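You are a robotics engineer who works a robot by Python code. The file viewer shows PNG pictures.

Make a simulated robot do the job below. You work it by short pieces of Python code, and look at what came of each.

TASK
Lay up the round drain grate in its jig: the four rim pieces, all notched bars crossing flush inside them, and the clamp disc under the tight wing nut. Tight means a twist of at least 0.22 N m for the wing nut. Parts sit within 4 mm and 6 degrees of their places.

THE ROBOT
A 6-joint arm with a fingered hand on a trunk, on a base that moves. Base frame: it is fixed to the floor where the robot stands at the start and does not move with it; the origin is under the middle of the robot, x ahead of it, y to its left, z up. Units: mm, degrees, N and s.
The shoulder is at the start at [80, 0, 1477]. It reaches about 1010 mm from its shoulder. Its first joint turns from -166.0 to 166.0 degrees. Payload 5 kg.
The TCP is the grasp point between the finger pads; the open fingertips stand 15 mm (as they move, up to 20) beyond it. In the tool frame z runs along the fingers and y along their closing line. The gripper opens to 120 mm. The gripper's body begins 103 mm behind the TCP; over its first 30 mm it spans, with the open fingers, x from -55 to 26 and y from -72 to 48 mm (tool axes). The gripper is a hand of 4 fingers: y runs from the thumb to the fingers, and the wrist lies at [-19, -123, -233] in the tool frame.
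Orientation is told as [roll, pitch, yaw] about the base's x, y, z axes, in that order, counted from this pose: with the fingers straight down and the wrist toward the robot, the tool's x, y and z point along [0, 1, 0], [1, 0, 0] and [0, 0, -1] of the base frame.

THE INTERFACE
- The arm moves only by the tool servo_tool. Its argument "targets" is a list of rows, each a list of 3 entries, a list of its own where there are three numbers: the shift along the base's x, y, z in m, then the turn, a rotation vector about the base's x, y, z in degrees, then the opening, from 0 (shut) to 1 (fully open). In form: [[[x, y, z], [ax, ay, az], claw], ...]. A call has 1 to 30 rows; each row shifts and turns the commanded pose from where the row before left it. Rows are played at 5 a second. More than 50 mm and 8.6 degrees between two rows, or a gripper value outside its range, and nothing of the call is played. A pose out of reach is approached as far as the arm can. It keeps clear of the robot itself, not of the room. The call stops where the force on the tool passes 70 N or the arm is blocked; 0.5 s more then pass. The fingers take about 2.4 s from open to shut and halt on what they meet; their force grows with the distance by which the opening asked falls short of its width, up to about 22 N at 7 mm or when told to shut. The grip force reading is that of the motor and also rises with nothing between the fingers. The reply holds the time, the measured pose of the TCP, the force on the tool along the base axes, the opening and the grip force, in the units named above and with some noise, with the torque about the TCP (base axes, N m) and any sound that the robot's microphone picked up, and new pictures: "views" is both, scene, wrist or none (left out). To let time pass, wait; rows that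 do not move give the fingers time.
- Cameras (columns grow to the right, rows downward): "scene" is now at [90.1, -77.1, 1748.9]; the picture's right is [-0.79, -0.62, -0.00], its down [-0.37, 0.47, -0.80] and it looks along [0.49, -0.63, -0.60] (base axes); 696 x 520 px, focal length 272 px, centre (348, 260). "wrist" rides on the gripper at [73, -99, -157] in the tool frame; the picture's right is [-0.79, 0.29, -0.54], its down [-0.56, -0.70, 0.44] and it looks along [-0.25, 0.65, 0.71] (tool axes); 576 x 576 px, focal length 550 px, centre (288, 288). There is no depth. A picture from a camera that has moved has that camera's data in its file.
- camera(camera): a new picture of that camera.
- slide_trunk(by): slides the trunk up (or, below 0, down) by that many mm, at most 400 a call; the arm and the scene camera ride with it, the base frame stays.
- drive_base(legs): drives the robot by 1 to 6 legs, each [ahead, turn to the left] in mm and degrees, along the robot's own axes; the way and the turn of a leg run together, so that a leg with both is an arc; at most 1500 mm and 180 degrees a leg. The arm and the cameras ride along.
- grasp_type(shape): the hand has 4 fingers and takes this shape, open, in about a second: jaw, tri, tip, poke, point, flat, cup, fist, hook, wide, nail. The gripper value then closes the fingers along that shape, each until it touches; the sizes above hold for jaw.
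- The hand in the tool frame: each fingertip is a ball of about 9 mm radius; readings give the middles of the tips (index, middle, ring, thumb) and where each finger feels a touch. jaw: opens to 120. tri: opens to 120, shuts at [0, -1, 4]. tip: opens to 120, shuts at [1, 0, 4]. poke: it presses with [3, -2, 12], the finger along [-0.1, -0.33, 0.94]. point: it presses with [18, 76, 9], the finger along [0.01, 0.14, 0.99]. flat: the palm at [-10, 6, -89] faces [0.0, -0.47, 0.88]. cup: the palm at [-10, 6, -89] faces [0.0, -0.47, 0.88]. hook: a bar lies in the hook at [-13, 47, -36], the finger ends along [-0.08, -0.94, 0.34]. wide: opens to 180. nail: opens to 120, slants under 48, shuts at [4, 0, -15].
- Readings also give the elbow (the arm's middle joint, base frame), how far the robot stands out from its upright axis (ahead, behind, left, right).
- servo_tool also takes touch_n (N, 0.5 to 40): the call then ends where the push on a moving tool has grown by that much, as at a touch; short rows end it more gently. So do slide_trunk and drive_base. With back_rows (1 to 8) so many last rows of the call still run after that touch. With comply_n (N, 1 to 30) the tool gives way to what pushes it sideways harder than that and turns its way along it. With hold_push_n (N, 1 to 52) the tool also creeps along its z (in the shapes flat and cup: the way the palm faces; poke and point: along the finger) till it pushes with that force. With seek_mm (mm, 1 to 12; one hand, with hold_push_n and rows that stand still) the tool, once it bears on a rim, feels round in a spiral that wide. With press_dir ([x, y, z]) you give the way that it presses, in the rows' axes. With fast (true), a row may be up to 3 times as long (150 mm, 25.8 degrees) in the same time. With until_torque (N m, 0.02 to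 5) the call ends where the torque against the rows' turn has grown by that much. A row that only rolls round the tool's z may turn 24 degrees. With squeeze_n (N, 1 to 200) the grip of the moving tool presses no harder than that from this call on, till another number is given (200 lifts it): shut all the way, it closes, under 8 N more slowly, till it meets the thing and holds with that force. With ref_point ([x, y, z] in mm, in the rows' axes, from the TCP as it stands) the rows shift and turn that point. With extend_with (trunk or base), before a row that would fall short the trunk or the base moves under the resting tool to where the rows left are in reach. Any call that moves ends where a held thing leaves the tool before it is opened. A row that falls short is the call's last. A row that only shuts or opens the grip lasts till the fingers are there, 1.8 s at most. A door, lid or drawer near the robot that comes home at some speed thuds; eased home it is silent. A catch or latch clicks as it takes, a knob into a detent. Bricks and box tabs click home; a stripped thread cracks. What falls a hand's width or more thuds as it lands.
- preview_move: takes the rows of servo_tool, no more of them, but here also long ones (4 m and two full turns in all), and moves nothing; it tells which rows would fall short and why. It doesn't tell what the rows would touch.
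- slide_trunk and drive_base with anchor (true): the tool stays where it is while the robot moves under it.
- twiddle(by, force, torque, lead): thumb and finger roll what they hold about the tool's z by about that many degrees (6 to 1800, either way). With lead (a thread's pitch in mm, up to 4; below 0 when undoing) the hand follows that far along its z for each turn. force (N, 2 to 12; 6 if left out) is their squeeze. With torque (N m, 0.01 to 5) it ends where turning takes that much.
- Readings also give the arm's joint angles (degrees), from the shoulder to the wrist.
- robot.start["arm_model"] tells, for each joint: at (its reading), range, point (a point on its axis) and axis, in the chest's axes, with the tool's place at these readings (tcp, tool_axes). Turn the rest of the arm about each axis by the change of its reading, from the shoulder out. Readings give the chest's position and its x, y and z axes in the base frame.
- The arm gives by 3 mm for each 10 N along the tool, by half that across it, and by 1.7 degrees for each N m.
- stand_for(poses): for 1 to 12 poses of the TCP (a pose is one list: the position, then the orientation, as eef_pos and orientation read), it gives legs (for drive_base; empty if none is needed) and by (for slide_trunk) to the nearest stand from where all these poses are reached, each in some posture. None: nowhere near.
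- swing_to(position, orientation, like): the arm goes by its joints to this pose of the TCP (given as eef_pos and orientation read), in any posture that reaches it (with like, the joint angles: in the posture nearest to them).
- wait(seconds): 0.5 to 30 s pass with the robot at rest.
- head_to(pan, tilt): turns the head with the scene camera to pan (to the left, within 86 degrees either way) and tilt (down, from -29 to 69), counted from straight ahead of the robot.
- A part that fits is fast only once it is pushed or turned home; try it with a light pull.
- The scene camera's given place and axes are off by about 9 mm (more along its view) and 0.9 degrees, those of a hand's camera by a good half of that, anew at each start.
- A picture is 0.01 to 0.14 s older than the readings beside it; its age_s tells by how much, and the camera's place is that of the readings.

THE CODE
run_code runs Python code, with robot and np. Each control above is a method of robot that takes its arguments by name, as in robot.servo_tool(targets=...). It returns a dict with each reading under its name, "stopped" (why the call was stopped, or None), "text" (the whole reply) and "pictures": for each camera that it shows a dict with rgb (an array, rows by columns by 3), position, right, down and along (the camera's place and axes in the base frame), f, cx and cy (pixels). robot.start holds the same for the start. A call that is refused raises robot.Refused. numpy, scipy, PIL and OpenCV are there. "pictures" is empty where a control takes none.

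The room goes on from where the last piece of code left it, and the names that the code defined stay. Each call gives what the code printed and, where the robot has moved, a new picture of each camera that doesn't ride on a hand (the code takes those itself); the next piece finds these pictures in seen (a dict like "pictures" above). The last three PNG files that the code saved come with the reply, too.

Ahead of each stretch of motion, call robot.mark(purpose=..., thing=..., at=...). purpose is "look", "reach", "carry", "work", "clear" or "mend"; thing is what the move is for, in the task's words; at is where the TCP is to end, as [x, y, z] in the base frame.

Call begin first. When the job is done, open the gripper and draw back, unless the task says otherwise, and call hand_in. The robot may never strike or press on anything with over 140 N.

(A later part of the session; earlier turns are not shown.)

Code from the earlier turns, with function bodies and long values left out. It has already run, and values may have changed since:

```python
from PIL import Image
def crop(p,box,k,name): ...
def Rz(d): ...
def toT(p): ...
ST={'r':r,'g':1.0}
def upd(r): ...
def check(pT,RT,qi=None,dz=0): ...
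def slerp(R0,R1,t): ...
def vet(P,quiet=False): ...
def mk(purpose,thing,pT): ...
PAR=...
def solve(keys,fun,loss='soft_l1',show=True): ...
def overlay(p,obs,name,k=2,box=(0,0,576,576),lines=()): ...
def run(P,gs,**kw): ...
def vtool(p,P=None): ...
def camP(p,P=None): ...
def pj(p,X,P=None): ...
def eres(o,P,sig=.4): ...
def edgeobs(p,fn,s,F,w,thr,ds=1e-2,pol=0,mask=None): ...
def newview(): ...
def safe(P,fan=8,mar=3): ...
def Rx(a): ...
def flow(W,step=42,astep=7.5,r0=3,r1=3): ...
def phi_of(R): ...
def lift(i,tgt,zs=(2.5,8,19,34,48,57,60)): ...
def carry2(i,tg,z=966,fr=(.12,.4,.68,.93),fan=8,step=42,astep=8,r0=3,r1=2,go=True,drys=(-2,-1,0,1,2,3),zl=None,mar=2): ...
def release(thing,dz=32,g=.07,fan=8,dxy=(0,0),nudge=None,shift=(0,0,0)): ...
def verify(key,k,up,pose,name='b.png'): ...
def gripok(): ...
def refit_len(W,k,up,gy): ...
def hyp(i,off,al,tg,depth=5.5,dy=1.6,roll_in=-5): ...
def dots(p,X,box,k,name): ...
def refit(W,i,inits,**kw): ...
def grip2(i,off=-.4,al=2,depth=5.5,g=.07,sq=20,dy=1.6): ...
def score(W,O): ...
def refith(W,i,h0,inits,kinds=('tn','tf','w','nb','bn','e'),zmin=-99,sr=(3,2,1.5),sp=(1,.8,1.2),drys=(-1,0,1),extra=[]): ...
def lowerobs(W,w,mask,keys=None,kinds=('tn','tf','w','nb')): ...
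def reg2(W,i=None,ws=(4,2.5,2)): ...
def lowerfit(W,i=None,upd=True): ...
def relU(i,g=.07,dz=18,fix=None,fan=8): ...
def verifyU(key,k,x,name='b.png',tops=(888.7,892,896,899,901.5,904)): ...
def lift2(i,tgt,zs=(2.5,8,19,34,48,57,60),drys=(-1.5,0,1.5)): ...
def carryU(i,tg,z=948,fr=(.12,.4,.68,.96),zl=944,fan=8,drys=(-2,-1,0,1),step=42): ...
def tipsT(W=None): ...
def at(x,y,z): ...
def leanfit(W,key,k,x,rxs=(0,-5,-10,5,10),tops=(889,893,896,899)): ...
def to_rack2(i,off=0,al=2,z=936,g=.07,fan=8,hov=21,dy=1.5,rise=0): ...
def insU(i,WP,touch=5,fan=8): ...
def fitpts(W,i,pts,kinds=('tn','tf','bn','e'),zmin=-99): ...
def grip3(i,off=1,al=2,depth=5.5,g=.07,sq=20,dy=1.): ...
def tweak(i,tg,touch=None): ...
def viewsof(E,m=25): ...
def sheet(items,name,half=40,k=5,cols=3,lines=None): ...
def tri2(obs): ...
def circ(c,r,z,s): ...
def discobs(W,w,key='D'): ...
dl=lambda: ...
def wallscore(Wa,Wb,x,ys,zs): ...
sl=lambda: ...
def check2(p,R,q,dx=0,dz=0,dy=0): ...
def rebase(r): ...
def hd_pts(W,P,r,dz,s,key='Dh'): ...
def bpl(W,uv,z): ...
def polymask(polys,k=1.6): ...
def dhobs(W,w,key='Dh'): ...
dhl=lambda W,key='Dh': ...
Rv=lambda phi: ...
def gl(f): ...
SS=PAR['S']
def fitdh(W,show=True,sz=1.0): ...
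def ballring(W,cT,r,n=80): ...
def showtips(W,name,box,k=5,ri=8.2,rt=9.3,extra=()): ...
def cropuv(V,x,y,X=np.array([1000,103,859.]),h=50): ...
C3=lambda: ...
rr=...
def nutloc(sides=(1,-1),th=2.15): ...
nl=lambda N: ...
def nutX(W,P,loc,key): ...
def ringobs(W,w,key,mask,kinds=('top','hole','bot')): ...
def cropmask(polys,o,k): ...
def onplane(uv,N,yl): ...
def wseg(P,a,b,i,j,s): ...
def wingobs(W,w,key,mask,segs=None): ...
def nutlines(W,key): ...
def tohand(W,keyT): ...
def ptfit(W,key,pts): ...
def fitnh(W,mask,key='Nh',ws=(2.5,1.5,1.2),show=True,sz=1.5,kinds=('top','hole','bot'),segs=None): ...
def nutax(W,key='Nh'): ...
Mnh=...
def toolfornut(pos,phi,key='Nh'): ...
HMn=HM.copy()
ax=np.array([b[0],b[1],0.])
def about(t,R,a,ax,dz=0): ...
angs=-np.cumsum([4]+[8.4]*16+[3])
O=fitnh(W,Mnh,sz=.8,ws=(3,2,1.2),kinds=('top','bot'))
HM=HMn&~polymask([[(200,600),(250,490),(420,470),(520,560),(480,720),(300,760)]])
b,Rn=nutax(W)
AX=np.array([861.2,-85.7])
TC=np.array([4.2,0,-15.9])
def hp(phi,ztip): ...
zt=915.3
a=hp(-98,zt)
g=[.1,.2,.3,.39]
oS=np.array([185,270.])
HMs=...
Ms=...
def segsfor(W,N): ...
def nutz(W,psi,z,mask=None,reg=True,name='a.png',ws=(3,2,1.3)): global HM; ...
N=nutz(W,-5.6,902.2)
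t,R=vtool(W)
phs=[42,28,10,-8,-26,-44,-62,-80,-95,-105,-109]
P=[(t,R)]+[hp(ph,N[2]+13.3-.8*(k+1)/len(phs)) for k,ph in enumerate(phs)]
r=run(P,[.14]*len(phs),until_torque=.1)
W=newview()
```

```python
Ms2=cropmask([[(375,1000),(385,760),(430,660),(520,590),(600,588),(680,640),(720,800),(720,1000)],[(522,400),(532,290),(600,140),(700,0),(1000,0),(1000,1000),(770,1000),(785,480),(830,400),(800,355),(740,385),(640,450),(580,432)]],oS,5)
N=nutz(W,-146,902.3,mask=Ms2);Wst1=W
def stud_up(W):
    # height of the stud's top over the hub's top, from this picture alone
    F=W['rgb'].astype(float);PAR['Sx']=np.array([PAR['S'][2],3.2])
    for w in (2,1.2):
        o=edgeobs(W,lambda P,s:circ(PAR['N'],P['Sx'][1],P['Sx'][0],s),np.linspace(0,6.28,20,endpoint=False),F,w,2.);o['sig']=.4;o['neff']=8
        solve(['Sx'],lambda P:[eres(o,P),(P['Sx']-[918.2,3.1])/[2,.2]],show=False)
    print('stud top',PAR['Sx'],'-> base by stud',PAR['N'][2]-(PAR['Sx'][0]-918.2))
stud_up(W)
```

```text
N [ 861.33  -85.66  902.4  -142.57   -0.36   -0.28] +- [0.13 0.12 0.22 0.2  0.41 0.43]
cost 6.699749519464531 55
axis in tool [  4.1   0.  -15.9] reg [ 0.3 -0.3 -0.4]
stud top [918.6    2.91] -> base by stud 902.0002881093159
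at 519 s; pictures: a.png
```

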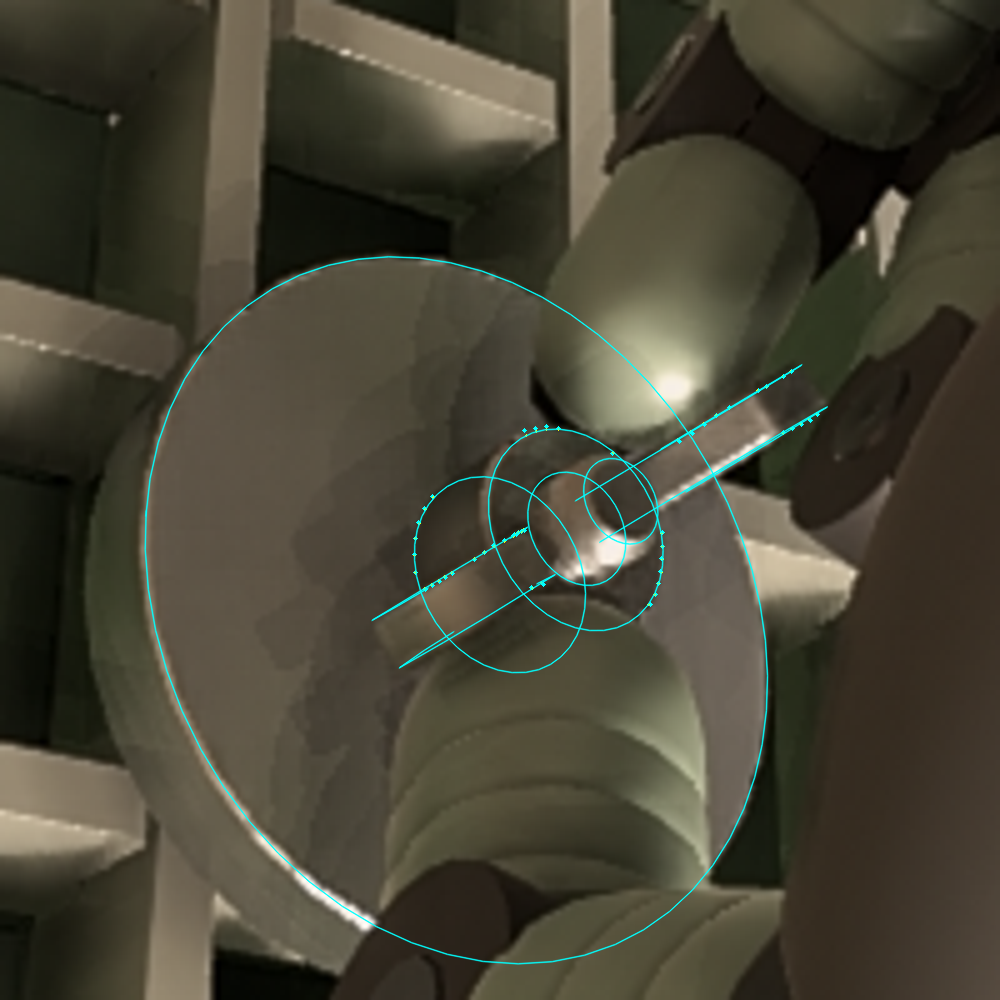

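```python
def back(zt,top=82):
    t,R=vtool(ST['w']);ph0=phi_of(R)
    fr=np.array([.03,.11,.225,.345,.465,.585,.705,.82,.915,.975,1,1]);gs=[.22,.3,.39,.417,.417,.417,.417,.417,.35,.27,.19,.14]
    P=[(t,R)]+[hp(ph0+(top-ph0)*f,zt) for f in fr];safe(P);mk('reach','wing nut',P[-1][0])
    return run(P,gs)
def stroke(z0,z1,end=-109,step=18,tq=.1):
    t,R=ST['pose'];ph0=phi_of(R);L=ph0-end;n=int(np.ceil(L/step+1.2));v=np.ones(n);v[0]=.45;v[-1]=.3;v[-2]=.7;fr=np.cumsum(v)/v.sum()
    P=[ST['cmd']]+[hp(ph0-L*f,z0+(z1-z0)*f) for f in fr];safe(P);mk('work','wing nut',P[-1][0])
    return run(P,[.14]*n,until_torque=tq)
r=back(915.6);print(r.get('touch'),r['fingertips'])
Wb_=newview();crop(Wb_,(185,270,385,470),4,'b.png')
r=stroke(915.6,914.8);print(r.get('touch'),r['fingertips'])
W=newview();N=nutz(W,-142.6,901.6,mask=Ms2);stud_up(W);Wst2=W
```

```text
vet: joint margin 9 fan 19 ikerr 0.0
t 524.2 T [865.9 -86.  898.7] oriT [-0.1  0.5 81.8] F_T [0.5 0.3 0.1] M [-0.04 -0.02  0.03] gap 17.3 ff 0.0 q [25.4, 17.6, 0.0, 74.5, 34.9, -104.1, -106.4] stop None
   pose [866.07 -85.51 898.94] err [ 0.71  0.77 -0.76] [-0.49 -0.14 -0.05] tips [5.1, 16.9, -15.2] [3.2, -19.6, -17.0] []
None [[5.1, 16.9, -15.2], [-12.8, -4.9, -56.6], [-32.9, -7.6, -65.9], [3.2, -19.6, -17.0]]
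vet: joint margin 10 fan 19 ikerr 0.0
t 527.5 T [858.2 -85.2 897.2] oriT [   0.2    0.3 -108.8] F_T [-0.7  0.4  0.3] M [ 0.01 -0.04  0.03] gap 17.3 ff 0.1 q [-3.9, 9.4, 0.0, 85.7, -35.9, -105.1, 102.2] stop None
   pose [857.91 -84.82 898.08] err [ 0.68 -0.49 -0.82] [ 0.27 -0.22  0.17] tips [4.3, 18.1, -15.5] [3.1, -19.0, -16.0] ['touch: [[-2.4, 12.3, -15.6], -, -, [10.2, -13.8, -15.7]]']
[[-2.4, 12.3, -15.6], None, None, [10.2, -13.8, -15.7]] [[4.3, 18.1, -15.5], [-11.6, -5.9, -56.3], [-32.4, -8.7, -65.2], [3.1, -19.0, -16.0]]
N [ 861.35  -85.71  901.79 -142.55   -0.19   -0.14] +- [0.14 0.12 0.23 0.28 0.31 0.32]
cost 4.239722599846086 41
axis in tool [  4.   -0.9 -15.9] reg [-0.6 -0.3  0.4]
stud top [918.6    2.94] -> base by stud 901.3904286219624
at 527 s; pictures: scene, b.png, a.png
```

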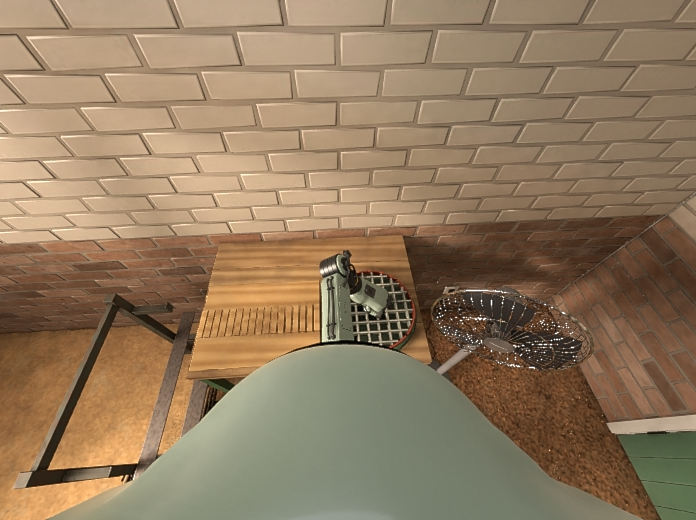

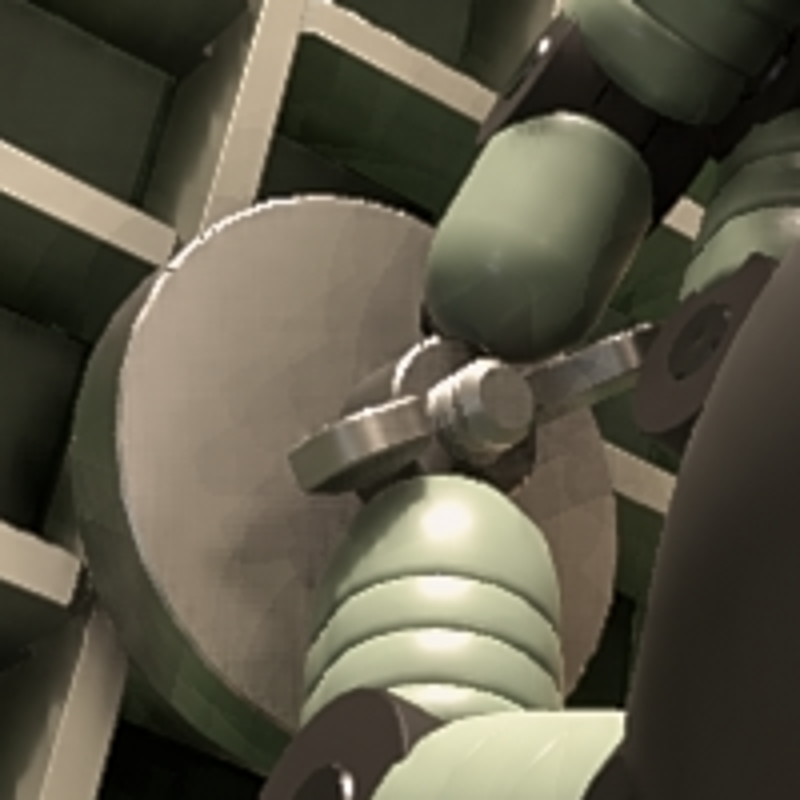

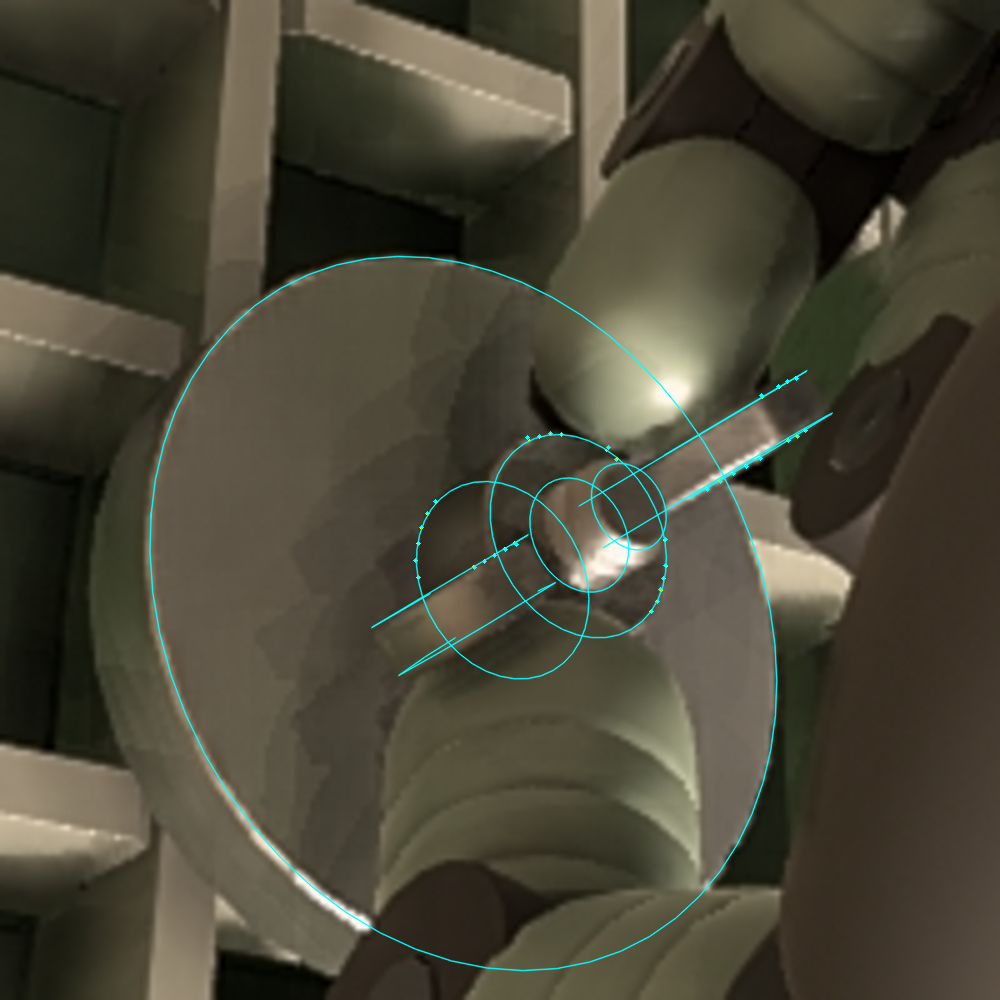

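```python
zb=901.6
for k in range(4):
    r=back(zb+13.6)
    if r['stopped']: break
    r=stroke(zb+13.6,zb+13.0)
    W=newview();zb-=.625
    if r['stopped']: break
    N=nutz(W,-142.6,zb+.2,mask=Ms2);stud_up(W)
print(r.get('touch'),r['fingertips'])
```

```text
vet: joint margin 10 fan 19 ikerr 0.0
t 532.0 T [867.5 -85.8 899.7] oriT [ 0.1 -0.1 81.8] F_T [ 0.1  0.2 -0.3] M [-0.01  0.02 -0.01] gap 17.1 ff 0.2 q [25.6, 17.8, 0.0, 74.1, 35.4, -104.2, -106.3] stop None
   pose [866.96 -85.4  899.45] err [1.6  0.89 0.15] [ 0.1  -0.01 -0.17] tips [5.4, 17.1, -13.9] [3.0, -19.2, -17.1] []
vet: joint margin 10 fan 19 ikerr 0.0
t 535.2 T [857.6 -84.  896.9] oriT [  -0.1   -0.1 -109.2] F_T [ 0.2 -2.  -2.1] M [0.03 0.   0.01] gap 17.7 ff 0.1 q [-4.3, 9.7, 0.0, 85.1, -36.3, -105.5, 102.7] stop None
   pose [857.41 -83.45 897.62] err [ 0.18  0.88 -1.08] [-0.15  0.17 -0.17] tips [3.8, 18.0, -14.4] [3.1, -17.6, -16.6] ['touch: [[-1.4, 13.0, -10.8], -, -, [11.2, -13.3, -17.0]]']
N [ 861.35  -85.71  901.17 -143.89   -0.41   -0.19] +- [0.14 0.13 0.26 0.21 0.43 0.36]
cost 7.4885393615060325 46
axis in tool [  4.3   0.3 -15.9] reg [-0.2 -0.6  0.4]
stud top [918.5    2.86] -> base by stud 900.8678583084244
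vet: joint margin 10 fan 19 ikerr 0.0
t 539.7 T [866.9 -86.9 898.9] oriT [ 0.1  0.  81.9] F_T [ 1.5 -0.2  1. ] M [ 0.04 -0.    0.  ] gap 18.4 ff 0.0 q [25.5, 17.9, 0.0, 73.9, 35.1, -104.2, -106.3] stop None
   pose [866.74 -86.26 898.85] err [1.38 0.02 0.18] [-0.05  0.12 -0.09] tips [4.8, 15.5, -15.8] [3.4, -20.3, -16.7] []
vet: joint margin 10 fan 19 ikerr 0.0
t 543.1 T [857.  -84.7 897.4] oriT [   0.     0.  -109.1] F_T [ 0.1 -1.4 -1.1] M [ 0.05 -0.01  0.  ] gap 17.2 ff 0.0 q [-4.1, 9.5, 0.0, 85.3, -36.1, -105.3, 102.5] stop None
   pose [856.94 -84.3  897.82] err [-0.29  0.03 -0.26] [ 0.01  0.03 -0.05] tips [4.9, 19.1, -15.3] [3.4, -18.2, -17.1] ['touch: [[-0.6, 12.6, -11.7], -, -, [9.6, -13.2, -14.8]]']
N [ 861.36  -85.67  900.54 -143.43   -0.37   -0.26] +- [0.14 0.12 0.24 0.19 0.4  0.41]
cost 6.036122687337949 57
axis in tool [  4.2  -0.4 -15.9] reg [ 0.2 -0.4 -0.1]
stud top [918.58   2.89] -> base by stud 900.1614636193638
vet: joint margin 10 fan 19 ikerr 0.0
t 547.8 T [867.6 -86.9 900.5] oriT [-0.   0.1 81.7] F_T [-1.2 -0.1  0.6] M [-0.02 -0.01  0.01] gap 17.8 ff 0.1 q [25.5, 17.9, 0.0, 73.8, 35.3, -104.1, -106.2] stop None
   pose [867.25 -85.96 899.76] err [1.89 0.33 1.71] [-0.01  0.06 -0.24] tips [3.8, 16.5, -15.8] [3.4, -18.2, -17.1] []
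vet: joint margin 10 fan 18 ikerr 0.0
t 551.2 T [857.7 -85.  896.1] oriT [   0.1   -0.1 -109. ] F_T [ 0.9 -1.2  0.3] M [ 0.05 -0.03  0.01] gap 17.7 ff 0.0 q [-4.2, 9.6, 0.0, 85.0, -36.2, -105.2, 102.9] stop None
   pose [857.5  -84.36 896.42] err [ 0.27 -0.03 -1.03] [-0.14 -0.03 -0.08] tips [4.3, 18.2, -15.6] [3.9, -18.3, -16.2] ['touch: [[-1.2, 12.7, -11.2], -, -, [10.2, -13.6, -15.9]]']
N [ 861.35  -85.72  899.92 -142.88   -0.35   -0.21] +- [0.14 0.13 0.25 0.22 0.4  0.37]
cost 7.6133256790286845 50
axis in tool [  4.2  -0.2 -15.9] reg [-0.2 -0.2  0.2]
stud top [918.51   2.85] -> base by stud 899.6098195244396
vet: joint margin 10 fan 18 ikerr 0.0
t 555.9 T [865.5 -86.1 898.4] oriT [-0.1  0.6 81.9] F_T [-0.1  0.2  0.9] M [-0.01  0.01  0.02] gap 17.0 ff 0.0 q [25.3, 17.5, 0.0, 74.5, 34.8, -104.0, -106.3] stop None
   pose [865.49 -85.6  898.35] err [0.13 0.69 0.92] [-0.54 -0.03 -0.06] tips [5.0, 16.9, -14.7] [2.7, -19.5, -16.7] []
vet: joint margin 10 fan 18 ikerr 0.0
t 559.4 T [858.  -86.4 897. ] oriT [  -0.2    0.2 -108.9] F_T [ 0.1 -1.2 -0.1] M [-0.01  0.04  0.03] gap 17.7 ff 0.2 q [-4.1, 9.6, 0.0, 85.1, -36.0, -105.2, 102.5] stop None
   pose [857.51 -84.94 897.18] err [ 0.28 -0.61  0.36] [0.19 0.14 0.1 ] tips [3.7, 18.0, -14.5] [3.0, -19.7, -16.3] ['touch: [[-1.9, 13.3, -12.0], -, -, [10.6, -14.1, -16.2]]']
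N [ 861.34  -85.67  899.17 -142.58   -0.4    -0.22] +- [0.13 0.12 0.23 0.21 0.41 0.38]
cost 6.913750535730285 50
axis in tool [  4.3  -0.4 -15.9] reg [-0.5  0.4 -0.2]
stud top [918.58   2.85] -> base by stud 898.7956312024809
[[-1.9, 13.3, -12.0], None, None, [10.6, -14.1, -16.2]] [[3.7, 18.0, -14.5], [-10.8, -3.6, -55.3], [-33.4, -7.7, -64.4], [3.0, -19.7, -16.3]]
at 559 s; pictures: scene, a.png
```

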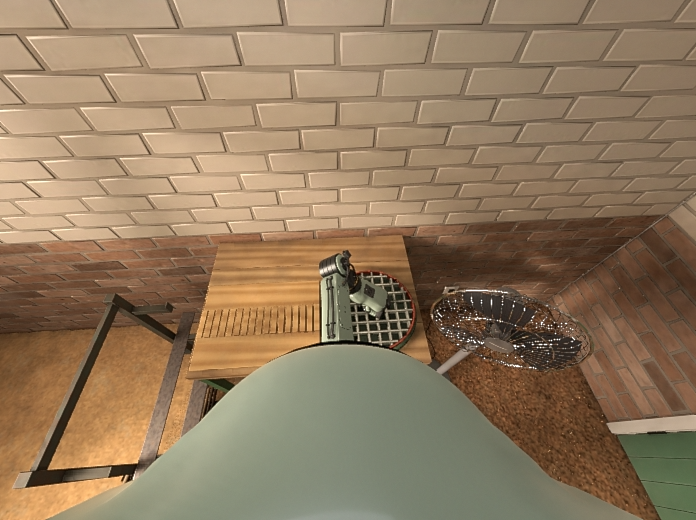

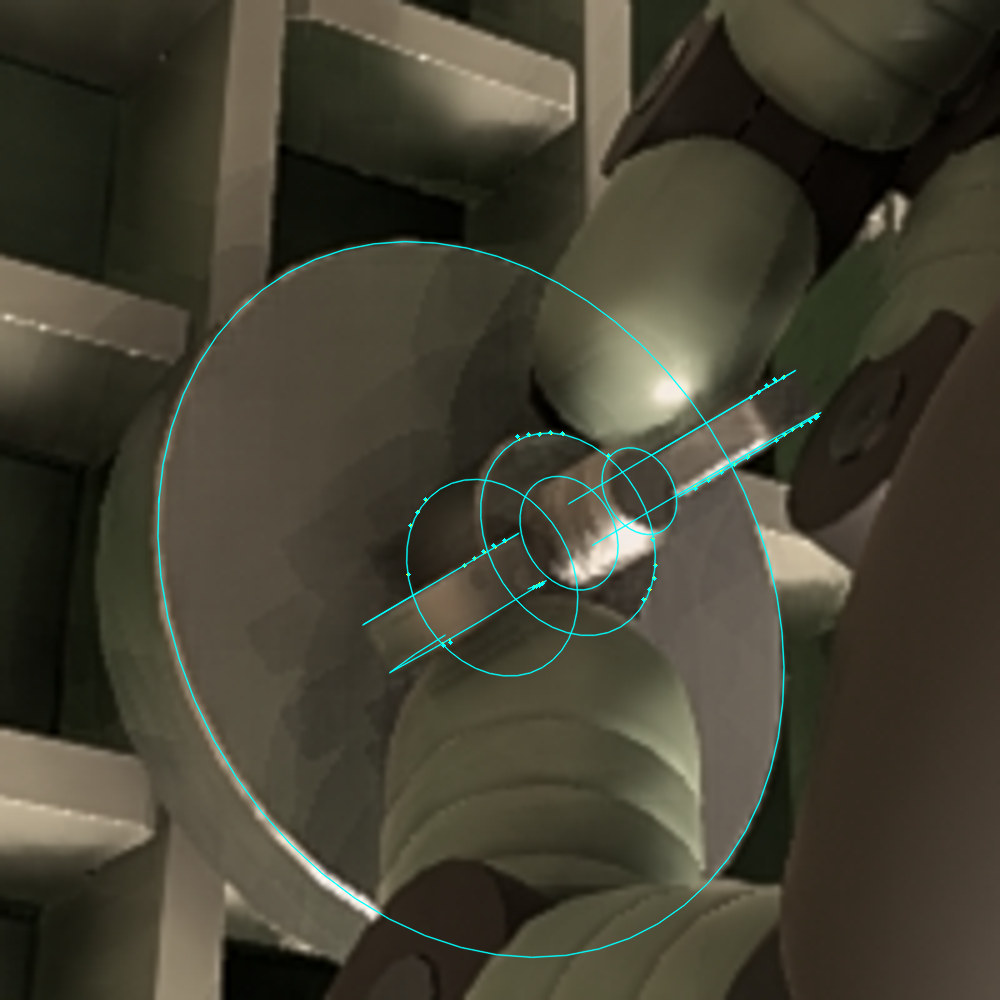

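```python
zb=899.0
r=back(zb+13.8)
r=stroke(zb+13.8,zb+13.4,step=10,tq=.1);print(r.get('touch'),r['fingertips'])
W=newview();ph=phi_of(vtool(W)[1]);N=nutz(W,ph-33.5,898.6,mask=Ms2);stud_up(W)
```

```text
vet: joint margin 10 fan 18 ikerr 0.0
t 564.1 T [865.9 -87.7 897.2] oriT [ 0.1  0.3 82.1] F_T [-0.3  0.6  0.3] M [-0.01  0.02  0.  ] gap 16.6 ff 0.0 q [25.4, 18.0, 0.0, 73.5, 35.0, -104.0, -106.6] stop None
   pose [866.3  -86.62 897.16] err [ 0.94 -0.33  0.26] [-0.2   0.14  0.11] tips [4.8, 17.2, -14.9] [3.1, -18.0, -16.4] []
vet: joint margin 10 fan 18 ikerr 0.0
t 568.5 T [857.1 -85.  896.3] oriT [   0.1    0.  -109.3] F_T [-1.6 -1.6 -1.1] M [-0.   -0.04  0.05] gap 16.6 ff 0.0 q [-4.2, 9.6, 0.0, 85.1, -36.1, -105.3, 102.9] stop None
   pose [857.12 -84.22 896.76] err [-0.11  0.11  0.26] [-0.01 -0.07 -0.27] tips [3.2, 18.9, -13.2] [3.1, -19.7, -15.4] ['touch: [[-2.3, 12.3, -8.1], -, -, [9.6, -13.2, -12.1]]']
[[-2.3, 12.3, -8.1], None, None, [9.6, -13.2, -12.1]] [[3.2, 18.9, -13.2], [-11.5, -4.2, -55.6], [-32.9, -8.5, -64.5], [3.1, -19.7, -15.4]]
N [ 861.37  -85.69  898.79 -142.98   -0.24   -0.15] +- [0.14 0.12 0.24 0.23 0.33 0.32]
cost 4.237787737877663 46
axis in tool [  3.9  -0.4 -15.9] reg [ 0.4 -0.6  0.3]
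stud top [918.54   2.86] -> base by stud 898.452523717731
at 569 s; pictures: scene, a.png
```

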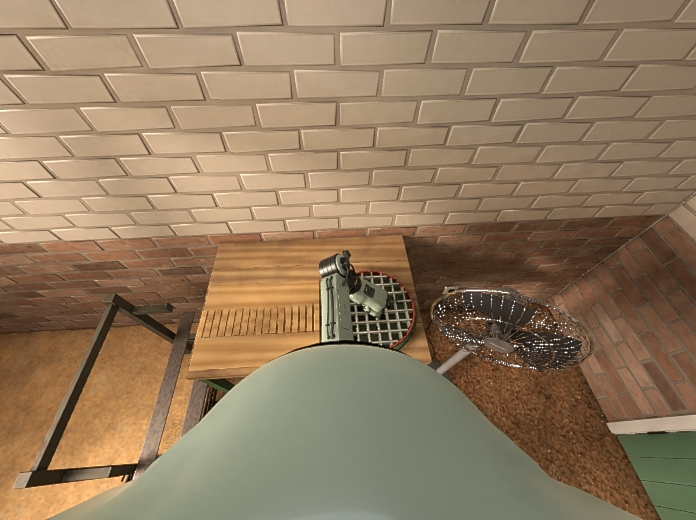

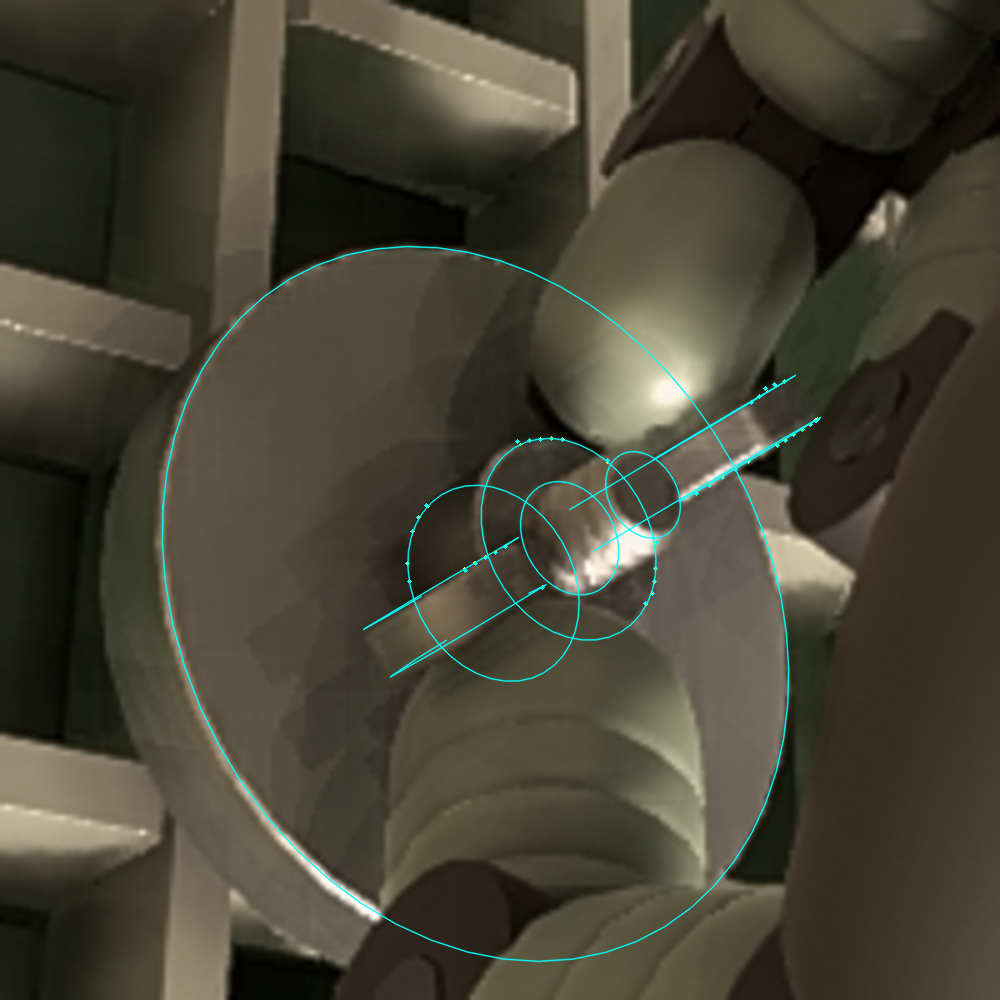

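```python
zb=898.5
r=back(zb+14)
r=stroke(zb+14,zb+13.8,step=7.5,tq=.15);print(r.get('touch'),r['fingertips'])
W=newview();ph=phi_of(vtool(W)[1]);N=nutz(W,ph-31,898.5,mask=Ms2);stud_up(W)
```

```text
vet: joint margin 10 fan 18 ikerr 0.0
t 573.2 T [865.  -87.3 897.2] oriT [ 0.1  0.3 82.3] F_T [ 0.3 -0.6 -0.4] M [-0.01 -0.01  0.01] gap 17.4 ff 0.1 q [25.4, 17.9, 0.0, 73.5, 35.0, -104.0, -106.7] stop None
   pose [865.52 -86.47 897.06] err [ 0.16 -0.19  0.46] [-0.18  0.13  0.22] tips [4.6, 17.8, -14.9] [3.2, -18.4, -17.0] []
vet: joint margin 10 fan 17 ikerr 0.0
t 578.5 T [857.5 -87.6 896.2] oriT [  0.3   0.2 -79.4] F_T [ 0.3 -0.6  1. ] M [0.06 0.02 0.14] gap 18.1 ff 0.0 q [-3.0, 0.5, 0.0, 96.1, -35.9, -88.2, 76.8] stop stopped in row 23: the torque grew by the amount asked; the commanded pose is now the measured one
   pose [857.92 -86.6  896.22] err [ 0.7  -2.27 -0.18] [ 0.18 -0.27 29.64] tips [3.6, 17.5, -14.5] [1.8, -19.4, -16.2] ['touch: [[-0.6, 12.0, -7.0], -, -, [9.4, -14.3, -8.7]]', 'stopped in row 23: the torque grew by the amount asked; the commanded pose is now the measured one']
[[-0.6, 12.0, -7.0], None, None, [9.4, -14.3, -8.7]] [[3.6, 17.5, -14.5], [-10.8, -3.6, -54.9], [-32.9, -8.5, -64.5], [1.8, -19.4, -16.2]]
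N [ 861.47  -85.71  898.24 -111.65   -0.02   -0.02] +- [0.09 0.16 0.24 0.28 0.29 0.24]
cost 6.015404739792741 46
axis in tool [  3.5  -0.5 -15.9] reg [ 0.1 -0.2  0.5]
stud top [918.56   2.89] -> base by stud 897.8835972176482
at 578 s; pictures: scene, a.png
```

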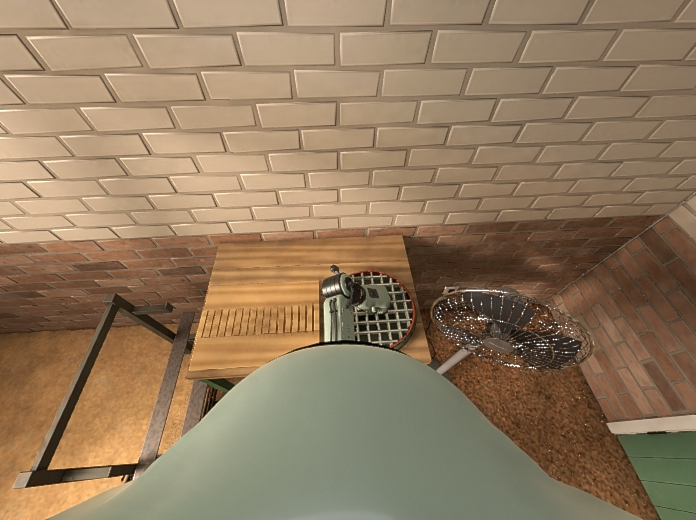

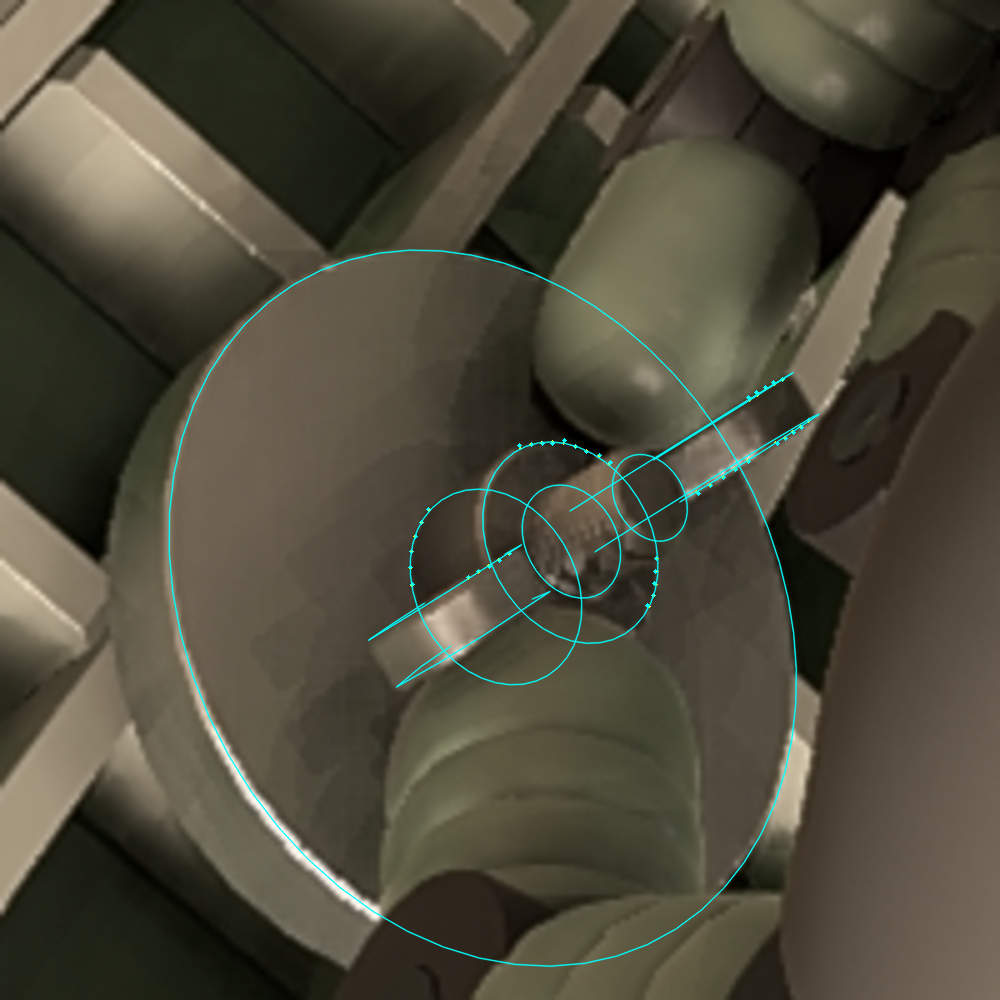

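```python
t,R=ST['pose'];tr,Rr=vtool(W);axm=np.r_[SS[:2]+(t-tr)[:2],0]
def tighten(tot,step,tq,hold=3):
    t,R=ST['pose'];n=int(round(tot/step))
    P=[(t,R)]+[about(t,R,-step*(k+1),axm,dz=-step*(k+1)/360*1.25) for k in range(n)];P+=[P[-1]]*hold;safe(P)
    mk('work','wing nut',P[-1][0])
    return run(P,[.14]*(len(P)-1),until_torque=tq)
r=tighten(33,3,.18,hold=0);print(r.get('touch'),r['fingertips'])
def mz(r,W):
    t,R=vtool(W);F=toT(r['contact_force']);M=toT(r['moment']);d=(t-np.r_[SS[:2],t[2]])/1000
    return M[2]+np.cross(d,F)[2]
W=newview();ph=phi_of(vtool(W)[1]);N=nutz(W,ph-31,898.2,mask=Ms2);print('torque about the stud',mz(r,W),'wing lag',ph-N[3])
```

```text
vet: joint margin 9 fan 118 ikerr 0.0
t 581.2 T [858.7 -86.1 897. ] oriT [  0.6   0.1 -96.5] F_T [ 0.1 -0.2 -0.6] M [-0.06 -0.04  0.31] gap 18.1 ff 0.0 q [-4.3, 5.5, 0.0, 90.1, -37.2, -98.2, 92.5] stop stopped in row 7: the torque grew by the amount asked; the commanded pose is now the measured one
   pose [858.56 -85.47 896.52] err [ 0.73 -0.82  0.42] [-0.23 -0.29 15.76] tips [4.0, 18.4, -14.8] [2.9, -19.9, -15.4] ['touch: [[-0.8, 11.6, -8.3], -, -, [8.9, -14.3, -13.3]]', 'stopped in row 7: the torque grew by the amount asked; the commanded pose is now the measured one']
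[[-0.8, 11.6, -8.3], None, None, [8.9, -14.3, -13.3]] [[4.0, 18.4, -14.8], [-10.8, -3.6, -54.9], [-32.9, -8.5, -64.5], [2.9, -19.9, -15.4]]
N [ 861.5   -85.74  898.34 -128.14   -0.16   -0.21] +- [0.15 0.17 0.28 0.26 0.33 0.33]
cost 7.836191529077571 46
axis in tool [  3.2  -0.5 -15.9] reg [-0.4 -0.4 -0. ]
torque about the stud 0.3106249454871918 wing lag 31.545770728453377
at 581 s; pictures: scene, a.png
```

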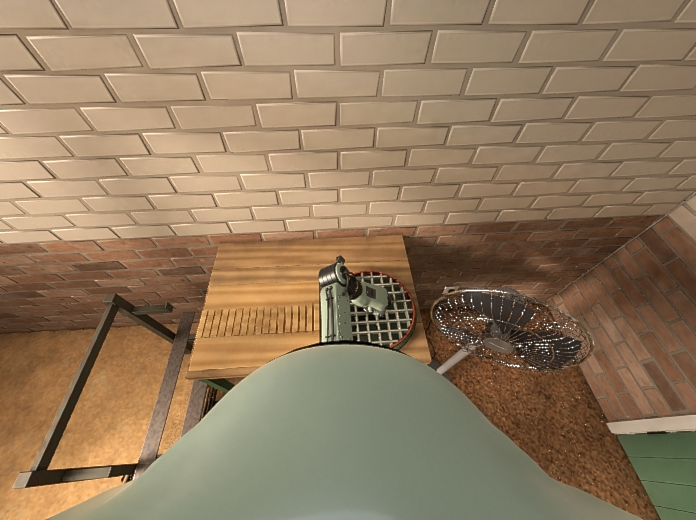

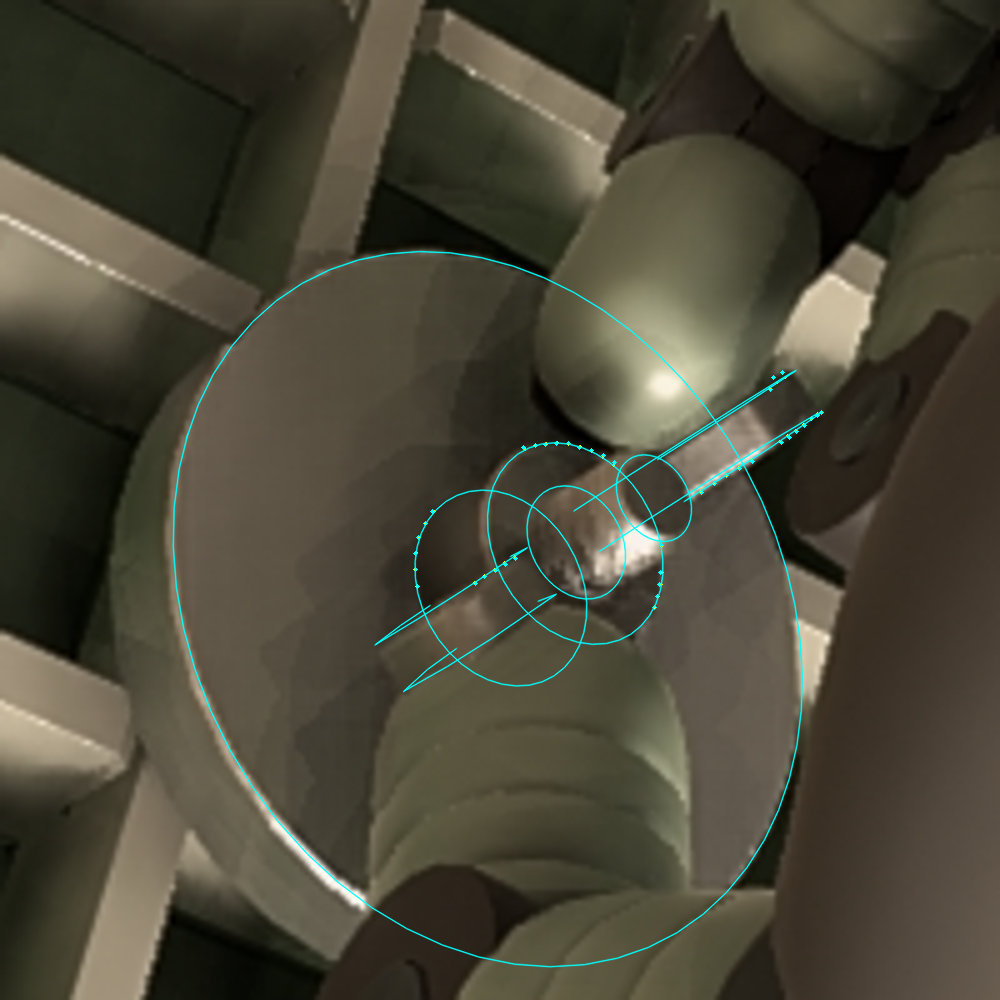

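```python
vals=[]
for k in range(8):
    rr=robot.camera(camera='wrist');vals.append(mz(rr,W))
print(np.round(vals,3),np.mean(vals),rr['clock']);print(rr['text'])
```

```text
Traceback (most recent call last):
  File "code338", line 3, in <module>
    rr=robot.camera(camera='wrist');vals.append(mz(rr,W))
                                                ~~^^^^^^
  File "code337", line 9, in mz
    t,R=vtool(W);F=toT(r['contact_force']);M=toT(r['moment']);d=(t-np.r_[SS[:2],t[2]])/1000
                       ~^^^^^^^^^^^^^^^^^
KeyError: 'contact_force'
at 581 s; pictures: none, as the robot has not moved
```

```python
vals=[]
for k in range(3):
    rr=upd(robot.wait(seconds=.5));vals.append(mz(rr,W))
print(np.round(vals,3),np.mean(vals));print(rr['text'])
```

```text
[0.27 0.28 0.22] 0.2579479859729457
clock: 582.8
eef_pos: [420.8, -753.7, 897.4]
orientation: [0.6, 0.0, -152.0]
contact_force: [-1.4, -1.9, -0.2]
mean force: [-1.87, -0.65, 0.33]
moment: [-0.05, 0.04, 0.21]
finger_gap: 17.0
finger_force: 0.1
shape: nail
fingertips: [[3.4, 18.9, -13.7], [-10.8, -3.6, -54.9], [-32.9, -8.5, -64.5], [3.2, -20.3, -16.0]]
touch: [[-1.2, 11.2, -6.8], -, -, [8.5, -14.9, -11.8]]
joint angles: [-4.4, 5.6, 0.0, 90.2, -37.3, -98.3, 92.6]
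elbow: [320.9, -395.4, 1131.3]
trunk travel left (down, up): [-815.0, 25.0]
robot x, y, heading: [237.2, -261.2, -59.3]
stands out: [610.0, 296.0, 338.0, 338.0]
chest position: [235.3, -264.4, 1535.7]
chest axes: [[0.5127, -0.8586, 0.0], [0.8586, 0.5127, 0.0004], [-0.0004, -0.0003, 1.0]]
head pan, tilt: [0.0, 55.0]
stops so far: 1
at 583 s; pictures: scene
```

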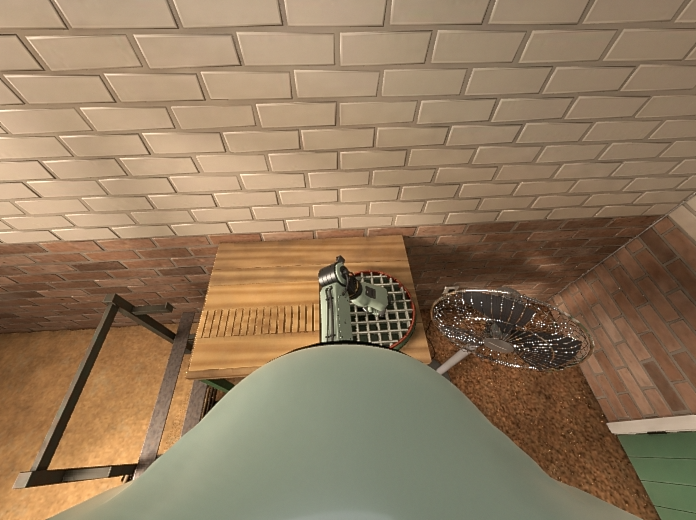

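```python
W=newview();ST['pose']=W['tp'];N=nutz(W,-128.2,898.3,mask=Ms2);psi0=N[3]
t,R=ST['pose'];tr,Rr=vtool(W);axm=np.r_[SS[:2]+(t-tr)[:2],0]
r=tighten(7.5,1.5,.16,hold=0);print(r.get('touch'),r['fingertips'])
W=newview();ph=phi_of(vtool(W)[1]);N=nutz(W,ph-31,898.2,mask=Ms2);print('torque about the stud',mz(r,W),'nut turned',psi0-N[3]);psi1=N[3]
```

```text
N [ 861.48  -85.74  898.36 -128.14   -0.14   -0.17] +- [0.15 0.17 0.28 0.26 0.32 0.31]
cost 6.867311759935434 45
axis in tool [  3.1  -0.6 -15.9] reg [-0.7 -0.5 -0.3]
vet: joint margin 13 fan 130 ikerr 0.0
t 585.1 T [859.3 -86.  897.2] oriT [   0.9   -0.1 -102.6] F_T [-0.4 -1.2  0.1] M [-0.05 -0.09  0.39] gap 17.7 ff 0.1 q [-4.4, 7.4, 0.0, 87.8, -37.0, -101.3, 97.9] stop stopped in row 5: the torque grew by the amount asked; the commanded pose is now the measured one
   pose [859.32 -85.2  897.04] err [ 0.29 -0.22 -0.19] [-0.13 -0.21  1.55] tips [3.4, 18.9, -13.7] [1.8, -19.9, -15.7] ['touch: [[-1.8, 11.8, -6.3], -, -, [8.7, -16.5, -12.8]]', 'stopped in row 5: the torque grew by the amount asked; the commanded pose is now the measured one']
[[-1.8, 11.8, -6.3], None, None, [8.7, -16.5, -12.8]] [[3.4, 18.9, -13.7], [-10.8, -3.6, -54.9], [-32.9, -8.5, -64.5], [1.8, -19.9, -15.7]]
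N [ 861.48  -85.79  898.44 -132.08   -0.08   -0.09] +- [0.18 0.19 0.33 0.26 0.29 0.28]
cost 6.786733968297829 45
axis in tool [  2.7  -0.6 -15.9] reg [-0.6 -0.5 -0.3]
torque about the stud 0.39302510718753614 nut turned 3.9436871610353705
at 585 s; pictures: scene, a.png
```

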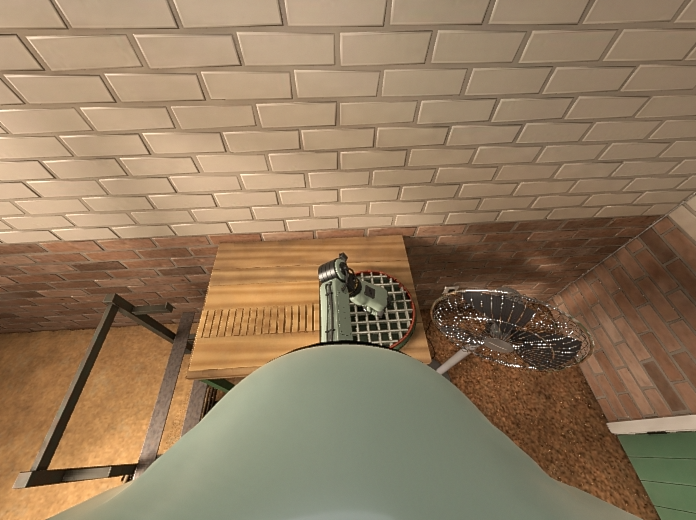

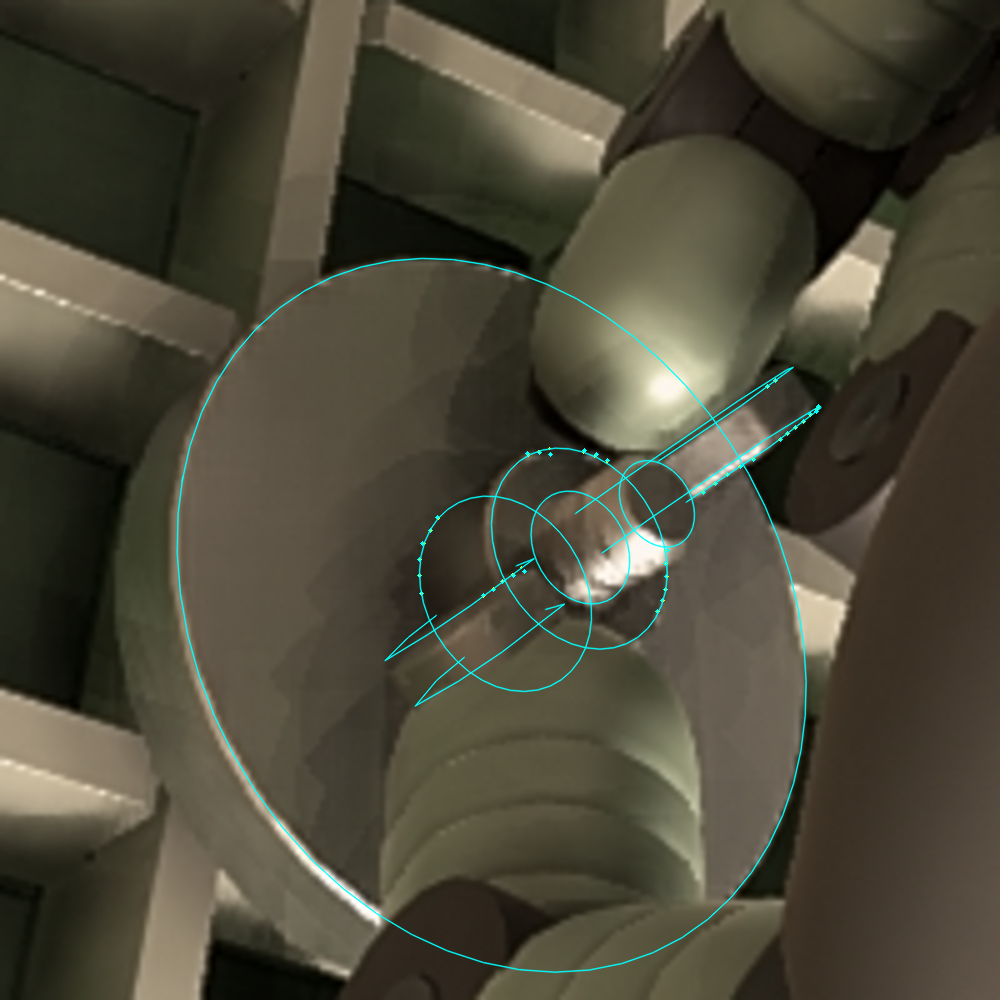

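```python
print([l for l in r['text'].split('\n') if 'sound' in l or 'crack' in l])
t,R=ST['pose']
ring=circ(SS,155,890,np.linspace(0,6.28,36))
for ph,pp,pit in ((-90,[830,70,1050],0),(-80,[840,70,1060],-10),(-75,[860,90,1060],-15),(-70,[850,100,1080],-15),(-70,[850,60,1080],-5),(-60,[820,60,1080],-10),(-80,[860,130,1060],-20)):
    R1=Rv(ph)@Rx(pit);p1=np.array(pp,float)
    Pp=flow([(t,R),(t+[0,0,35],Rv(-88)),(p1,R1)]);m=vet(Pp,quiet=True)
    V=dict(W);V['tp']=(p1,R1);V['key']='none';uv=pj(V,ring)
    print(ph,pp,pit,np.round(m),'u',uv[:,0].min().round(),uv[:,0].max().round(),'v',uv[:,1].min().round(),uv[:,1].max().round(),'centre',pj(V,SS).round())
```

```text
[]
-90 [830, 70, 1050] 0 [-13. 127.   0.] u -36.0 359.0 v 103.0 479.0 centre [216. 248.]
-80 [840, 70, 1060] -10 [ -7. 127.   0.] u -14.0 357.0 v 190.0 553.0 centre [224. 322.]
-75 [860, 90, 1060] -15 [ -3. 128.   0.] u 37.0 378.0 v 234.0 582.0 centre [254. 358.]
-70 [850, 100, 1080] -15 [ -3. 127.   0.] u 44.0 370.0 v 248.0 586.0 centre [251. 370.]
-70 [850, 60, 1080] -5 [ -3. 127.   0.] u 28.0 381.0 v 211.0 583.0 centre [253. 352.]
-60 [820, 60, 1080] -10 [  4. 127.   0.] u 14.0 367.0 v 231.0 599.0 centre [240. 366.]
-80 [860, 130, 1060] -20 [ -8. 127.   0.] u 40.0 358.0 v 233.0 540.0 centre [241. 341.]
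at 585 s; pictures: none, as the robot has not moved
```

```python
best=[]
qc=np.array(ST['r']['joint angles'])
for ph in (-70,-55,-40,-25):
  for pit in (-25,-15,-5):
    for x in (790,820,850,880):
      for y in (30,70,110):
        for z in (1050,1090):
            R1=Rv(ph)@Rx(pit);p1=np.array([x,y,z],float)
            V=dict(W);V['tp']=(p1,R1);V['key']='none';uv=pj(V,ring)
            if uv[:,0].min()<4 or uv[:,1].max()>572 or uv[:,1].min()<4: continue
            q,e,m,c,el=check(p1,R1,qc)
            if m>8 and e<1: best.append((round(uv[:,0].max()),ph,pit,x,y,z,round(m)))
best.sort();print(best[:12])
```

```text
[(374, -55, -15, 790, 70, 1050, 9), (458, -40, -5, 790, 110, 1050, 13)]
at 585 s; pictures: none, as the robot has not moved
```

```python
t,R=ST['pose'];R1=Rv(-51)@Rx(-14);p1=np.array([790,74,1050.])
a1=about(t,R,5,axm);a2=about(t,R,11,axm,dz=3);a3=about(t,R,16,axm,dz=14);a4=about(t,R,20,axm,dz=34)
P=[(t,R),a1,a2,a3,a4]+flow([a4,(p1,R1)],step=38,r0=0,r1=3)[1:];safe(P);n=len(P)-1
mk('clear','wing nut',p1)
r=run(P,list(np.minimum(1,[.14]+[.14+.085*(k+1) for k in range(n-1)])))
W=newview();Wfin=W
Image.fromarray(W['rgb']).resize((1152,1152),Image.BICUBIC).save('a.png')
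```

```text
vet: joint margin 12 fan 121 ikerr 0.0
t 588.0 T [ 788.7   74.1 1049.2] oriT [  0.1 -14.  -51.7] F_T [0.6 0.8 0.4] M [-0.02 -0.01 -0.04] gap 67.7 ff 0.1 q [-38.9, -10.6, 0.0, 127.2, -53.0, -103.8, 66.9] stop None
   pose [ 789.     74.58 1049.39] err [-1.    0.58 -0.61] [ 0.06 -0.08 -0.64] tips [0.1, 46.7, 5.0] [1.2, -47.7, 2.7] []
at 588 s; pictures: scene, a.png
```

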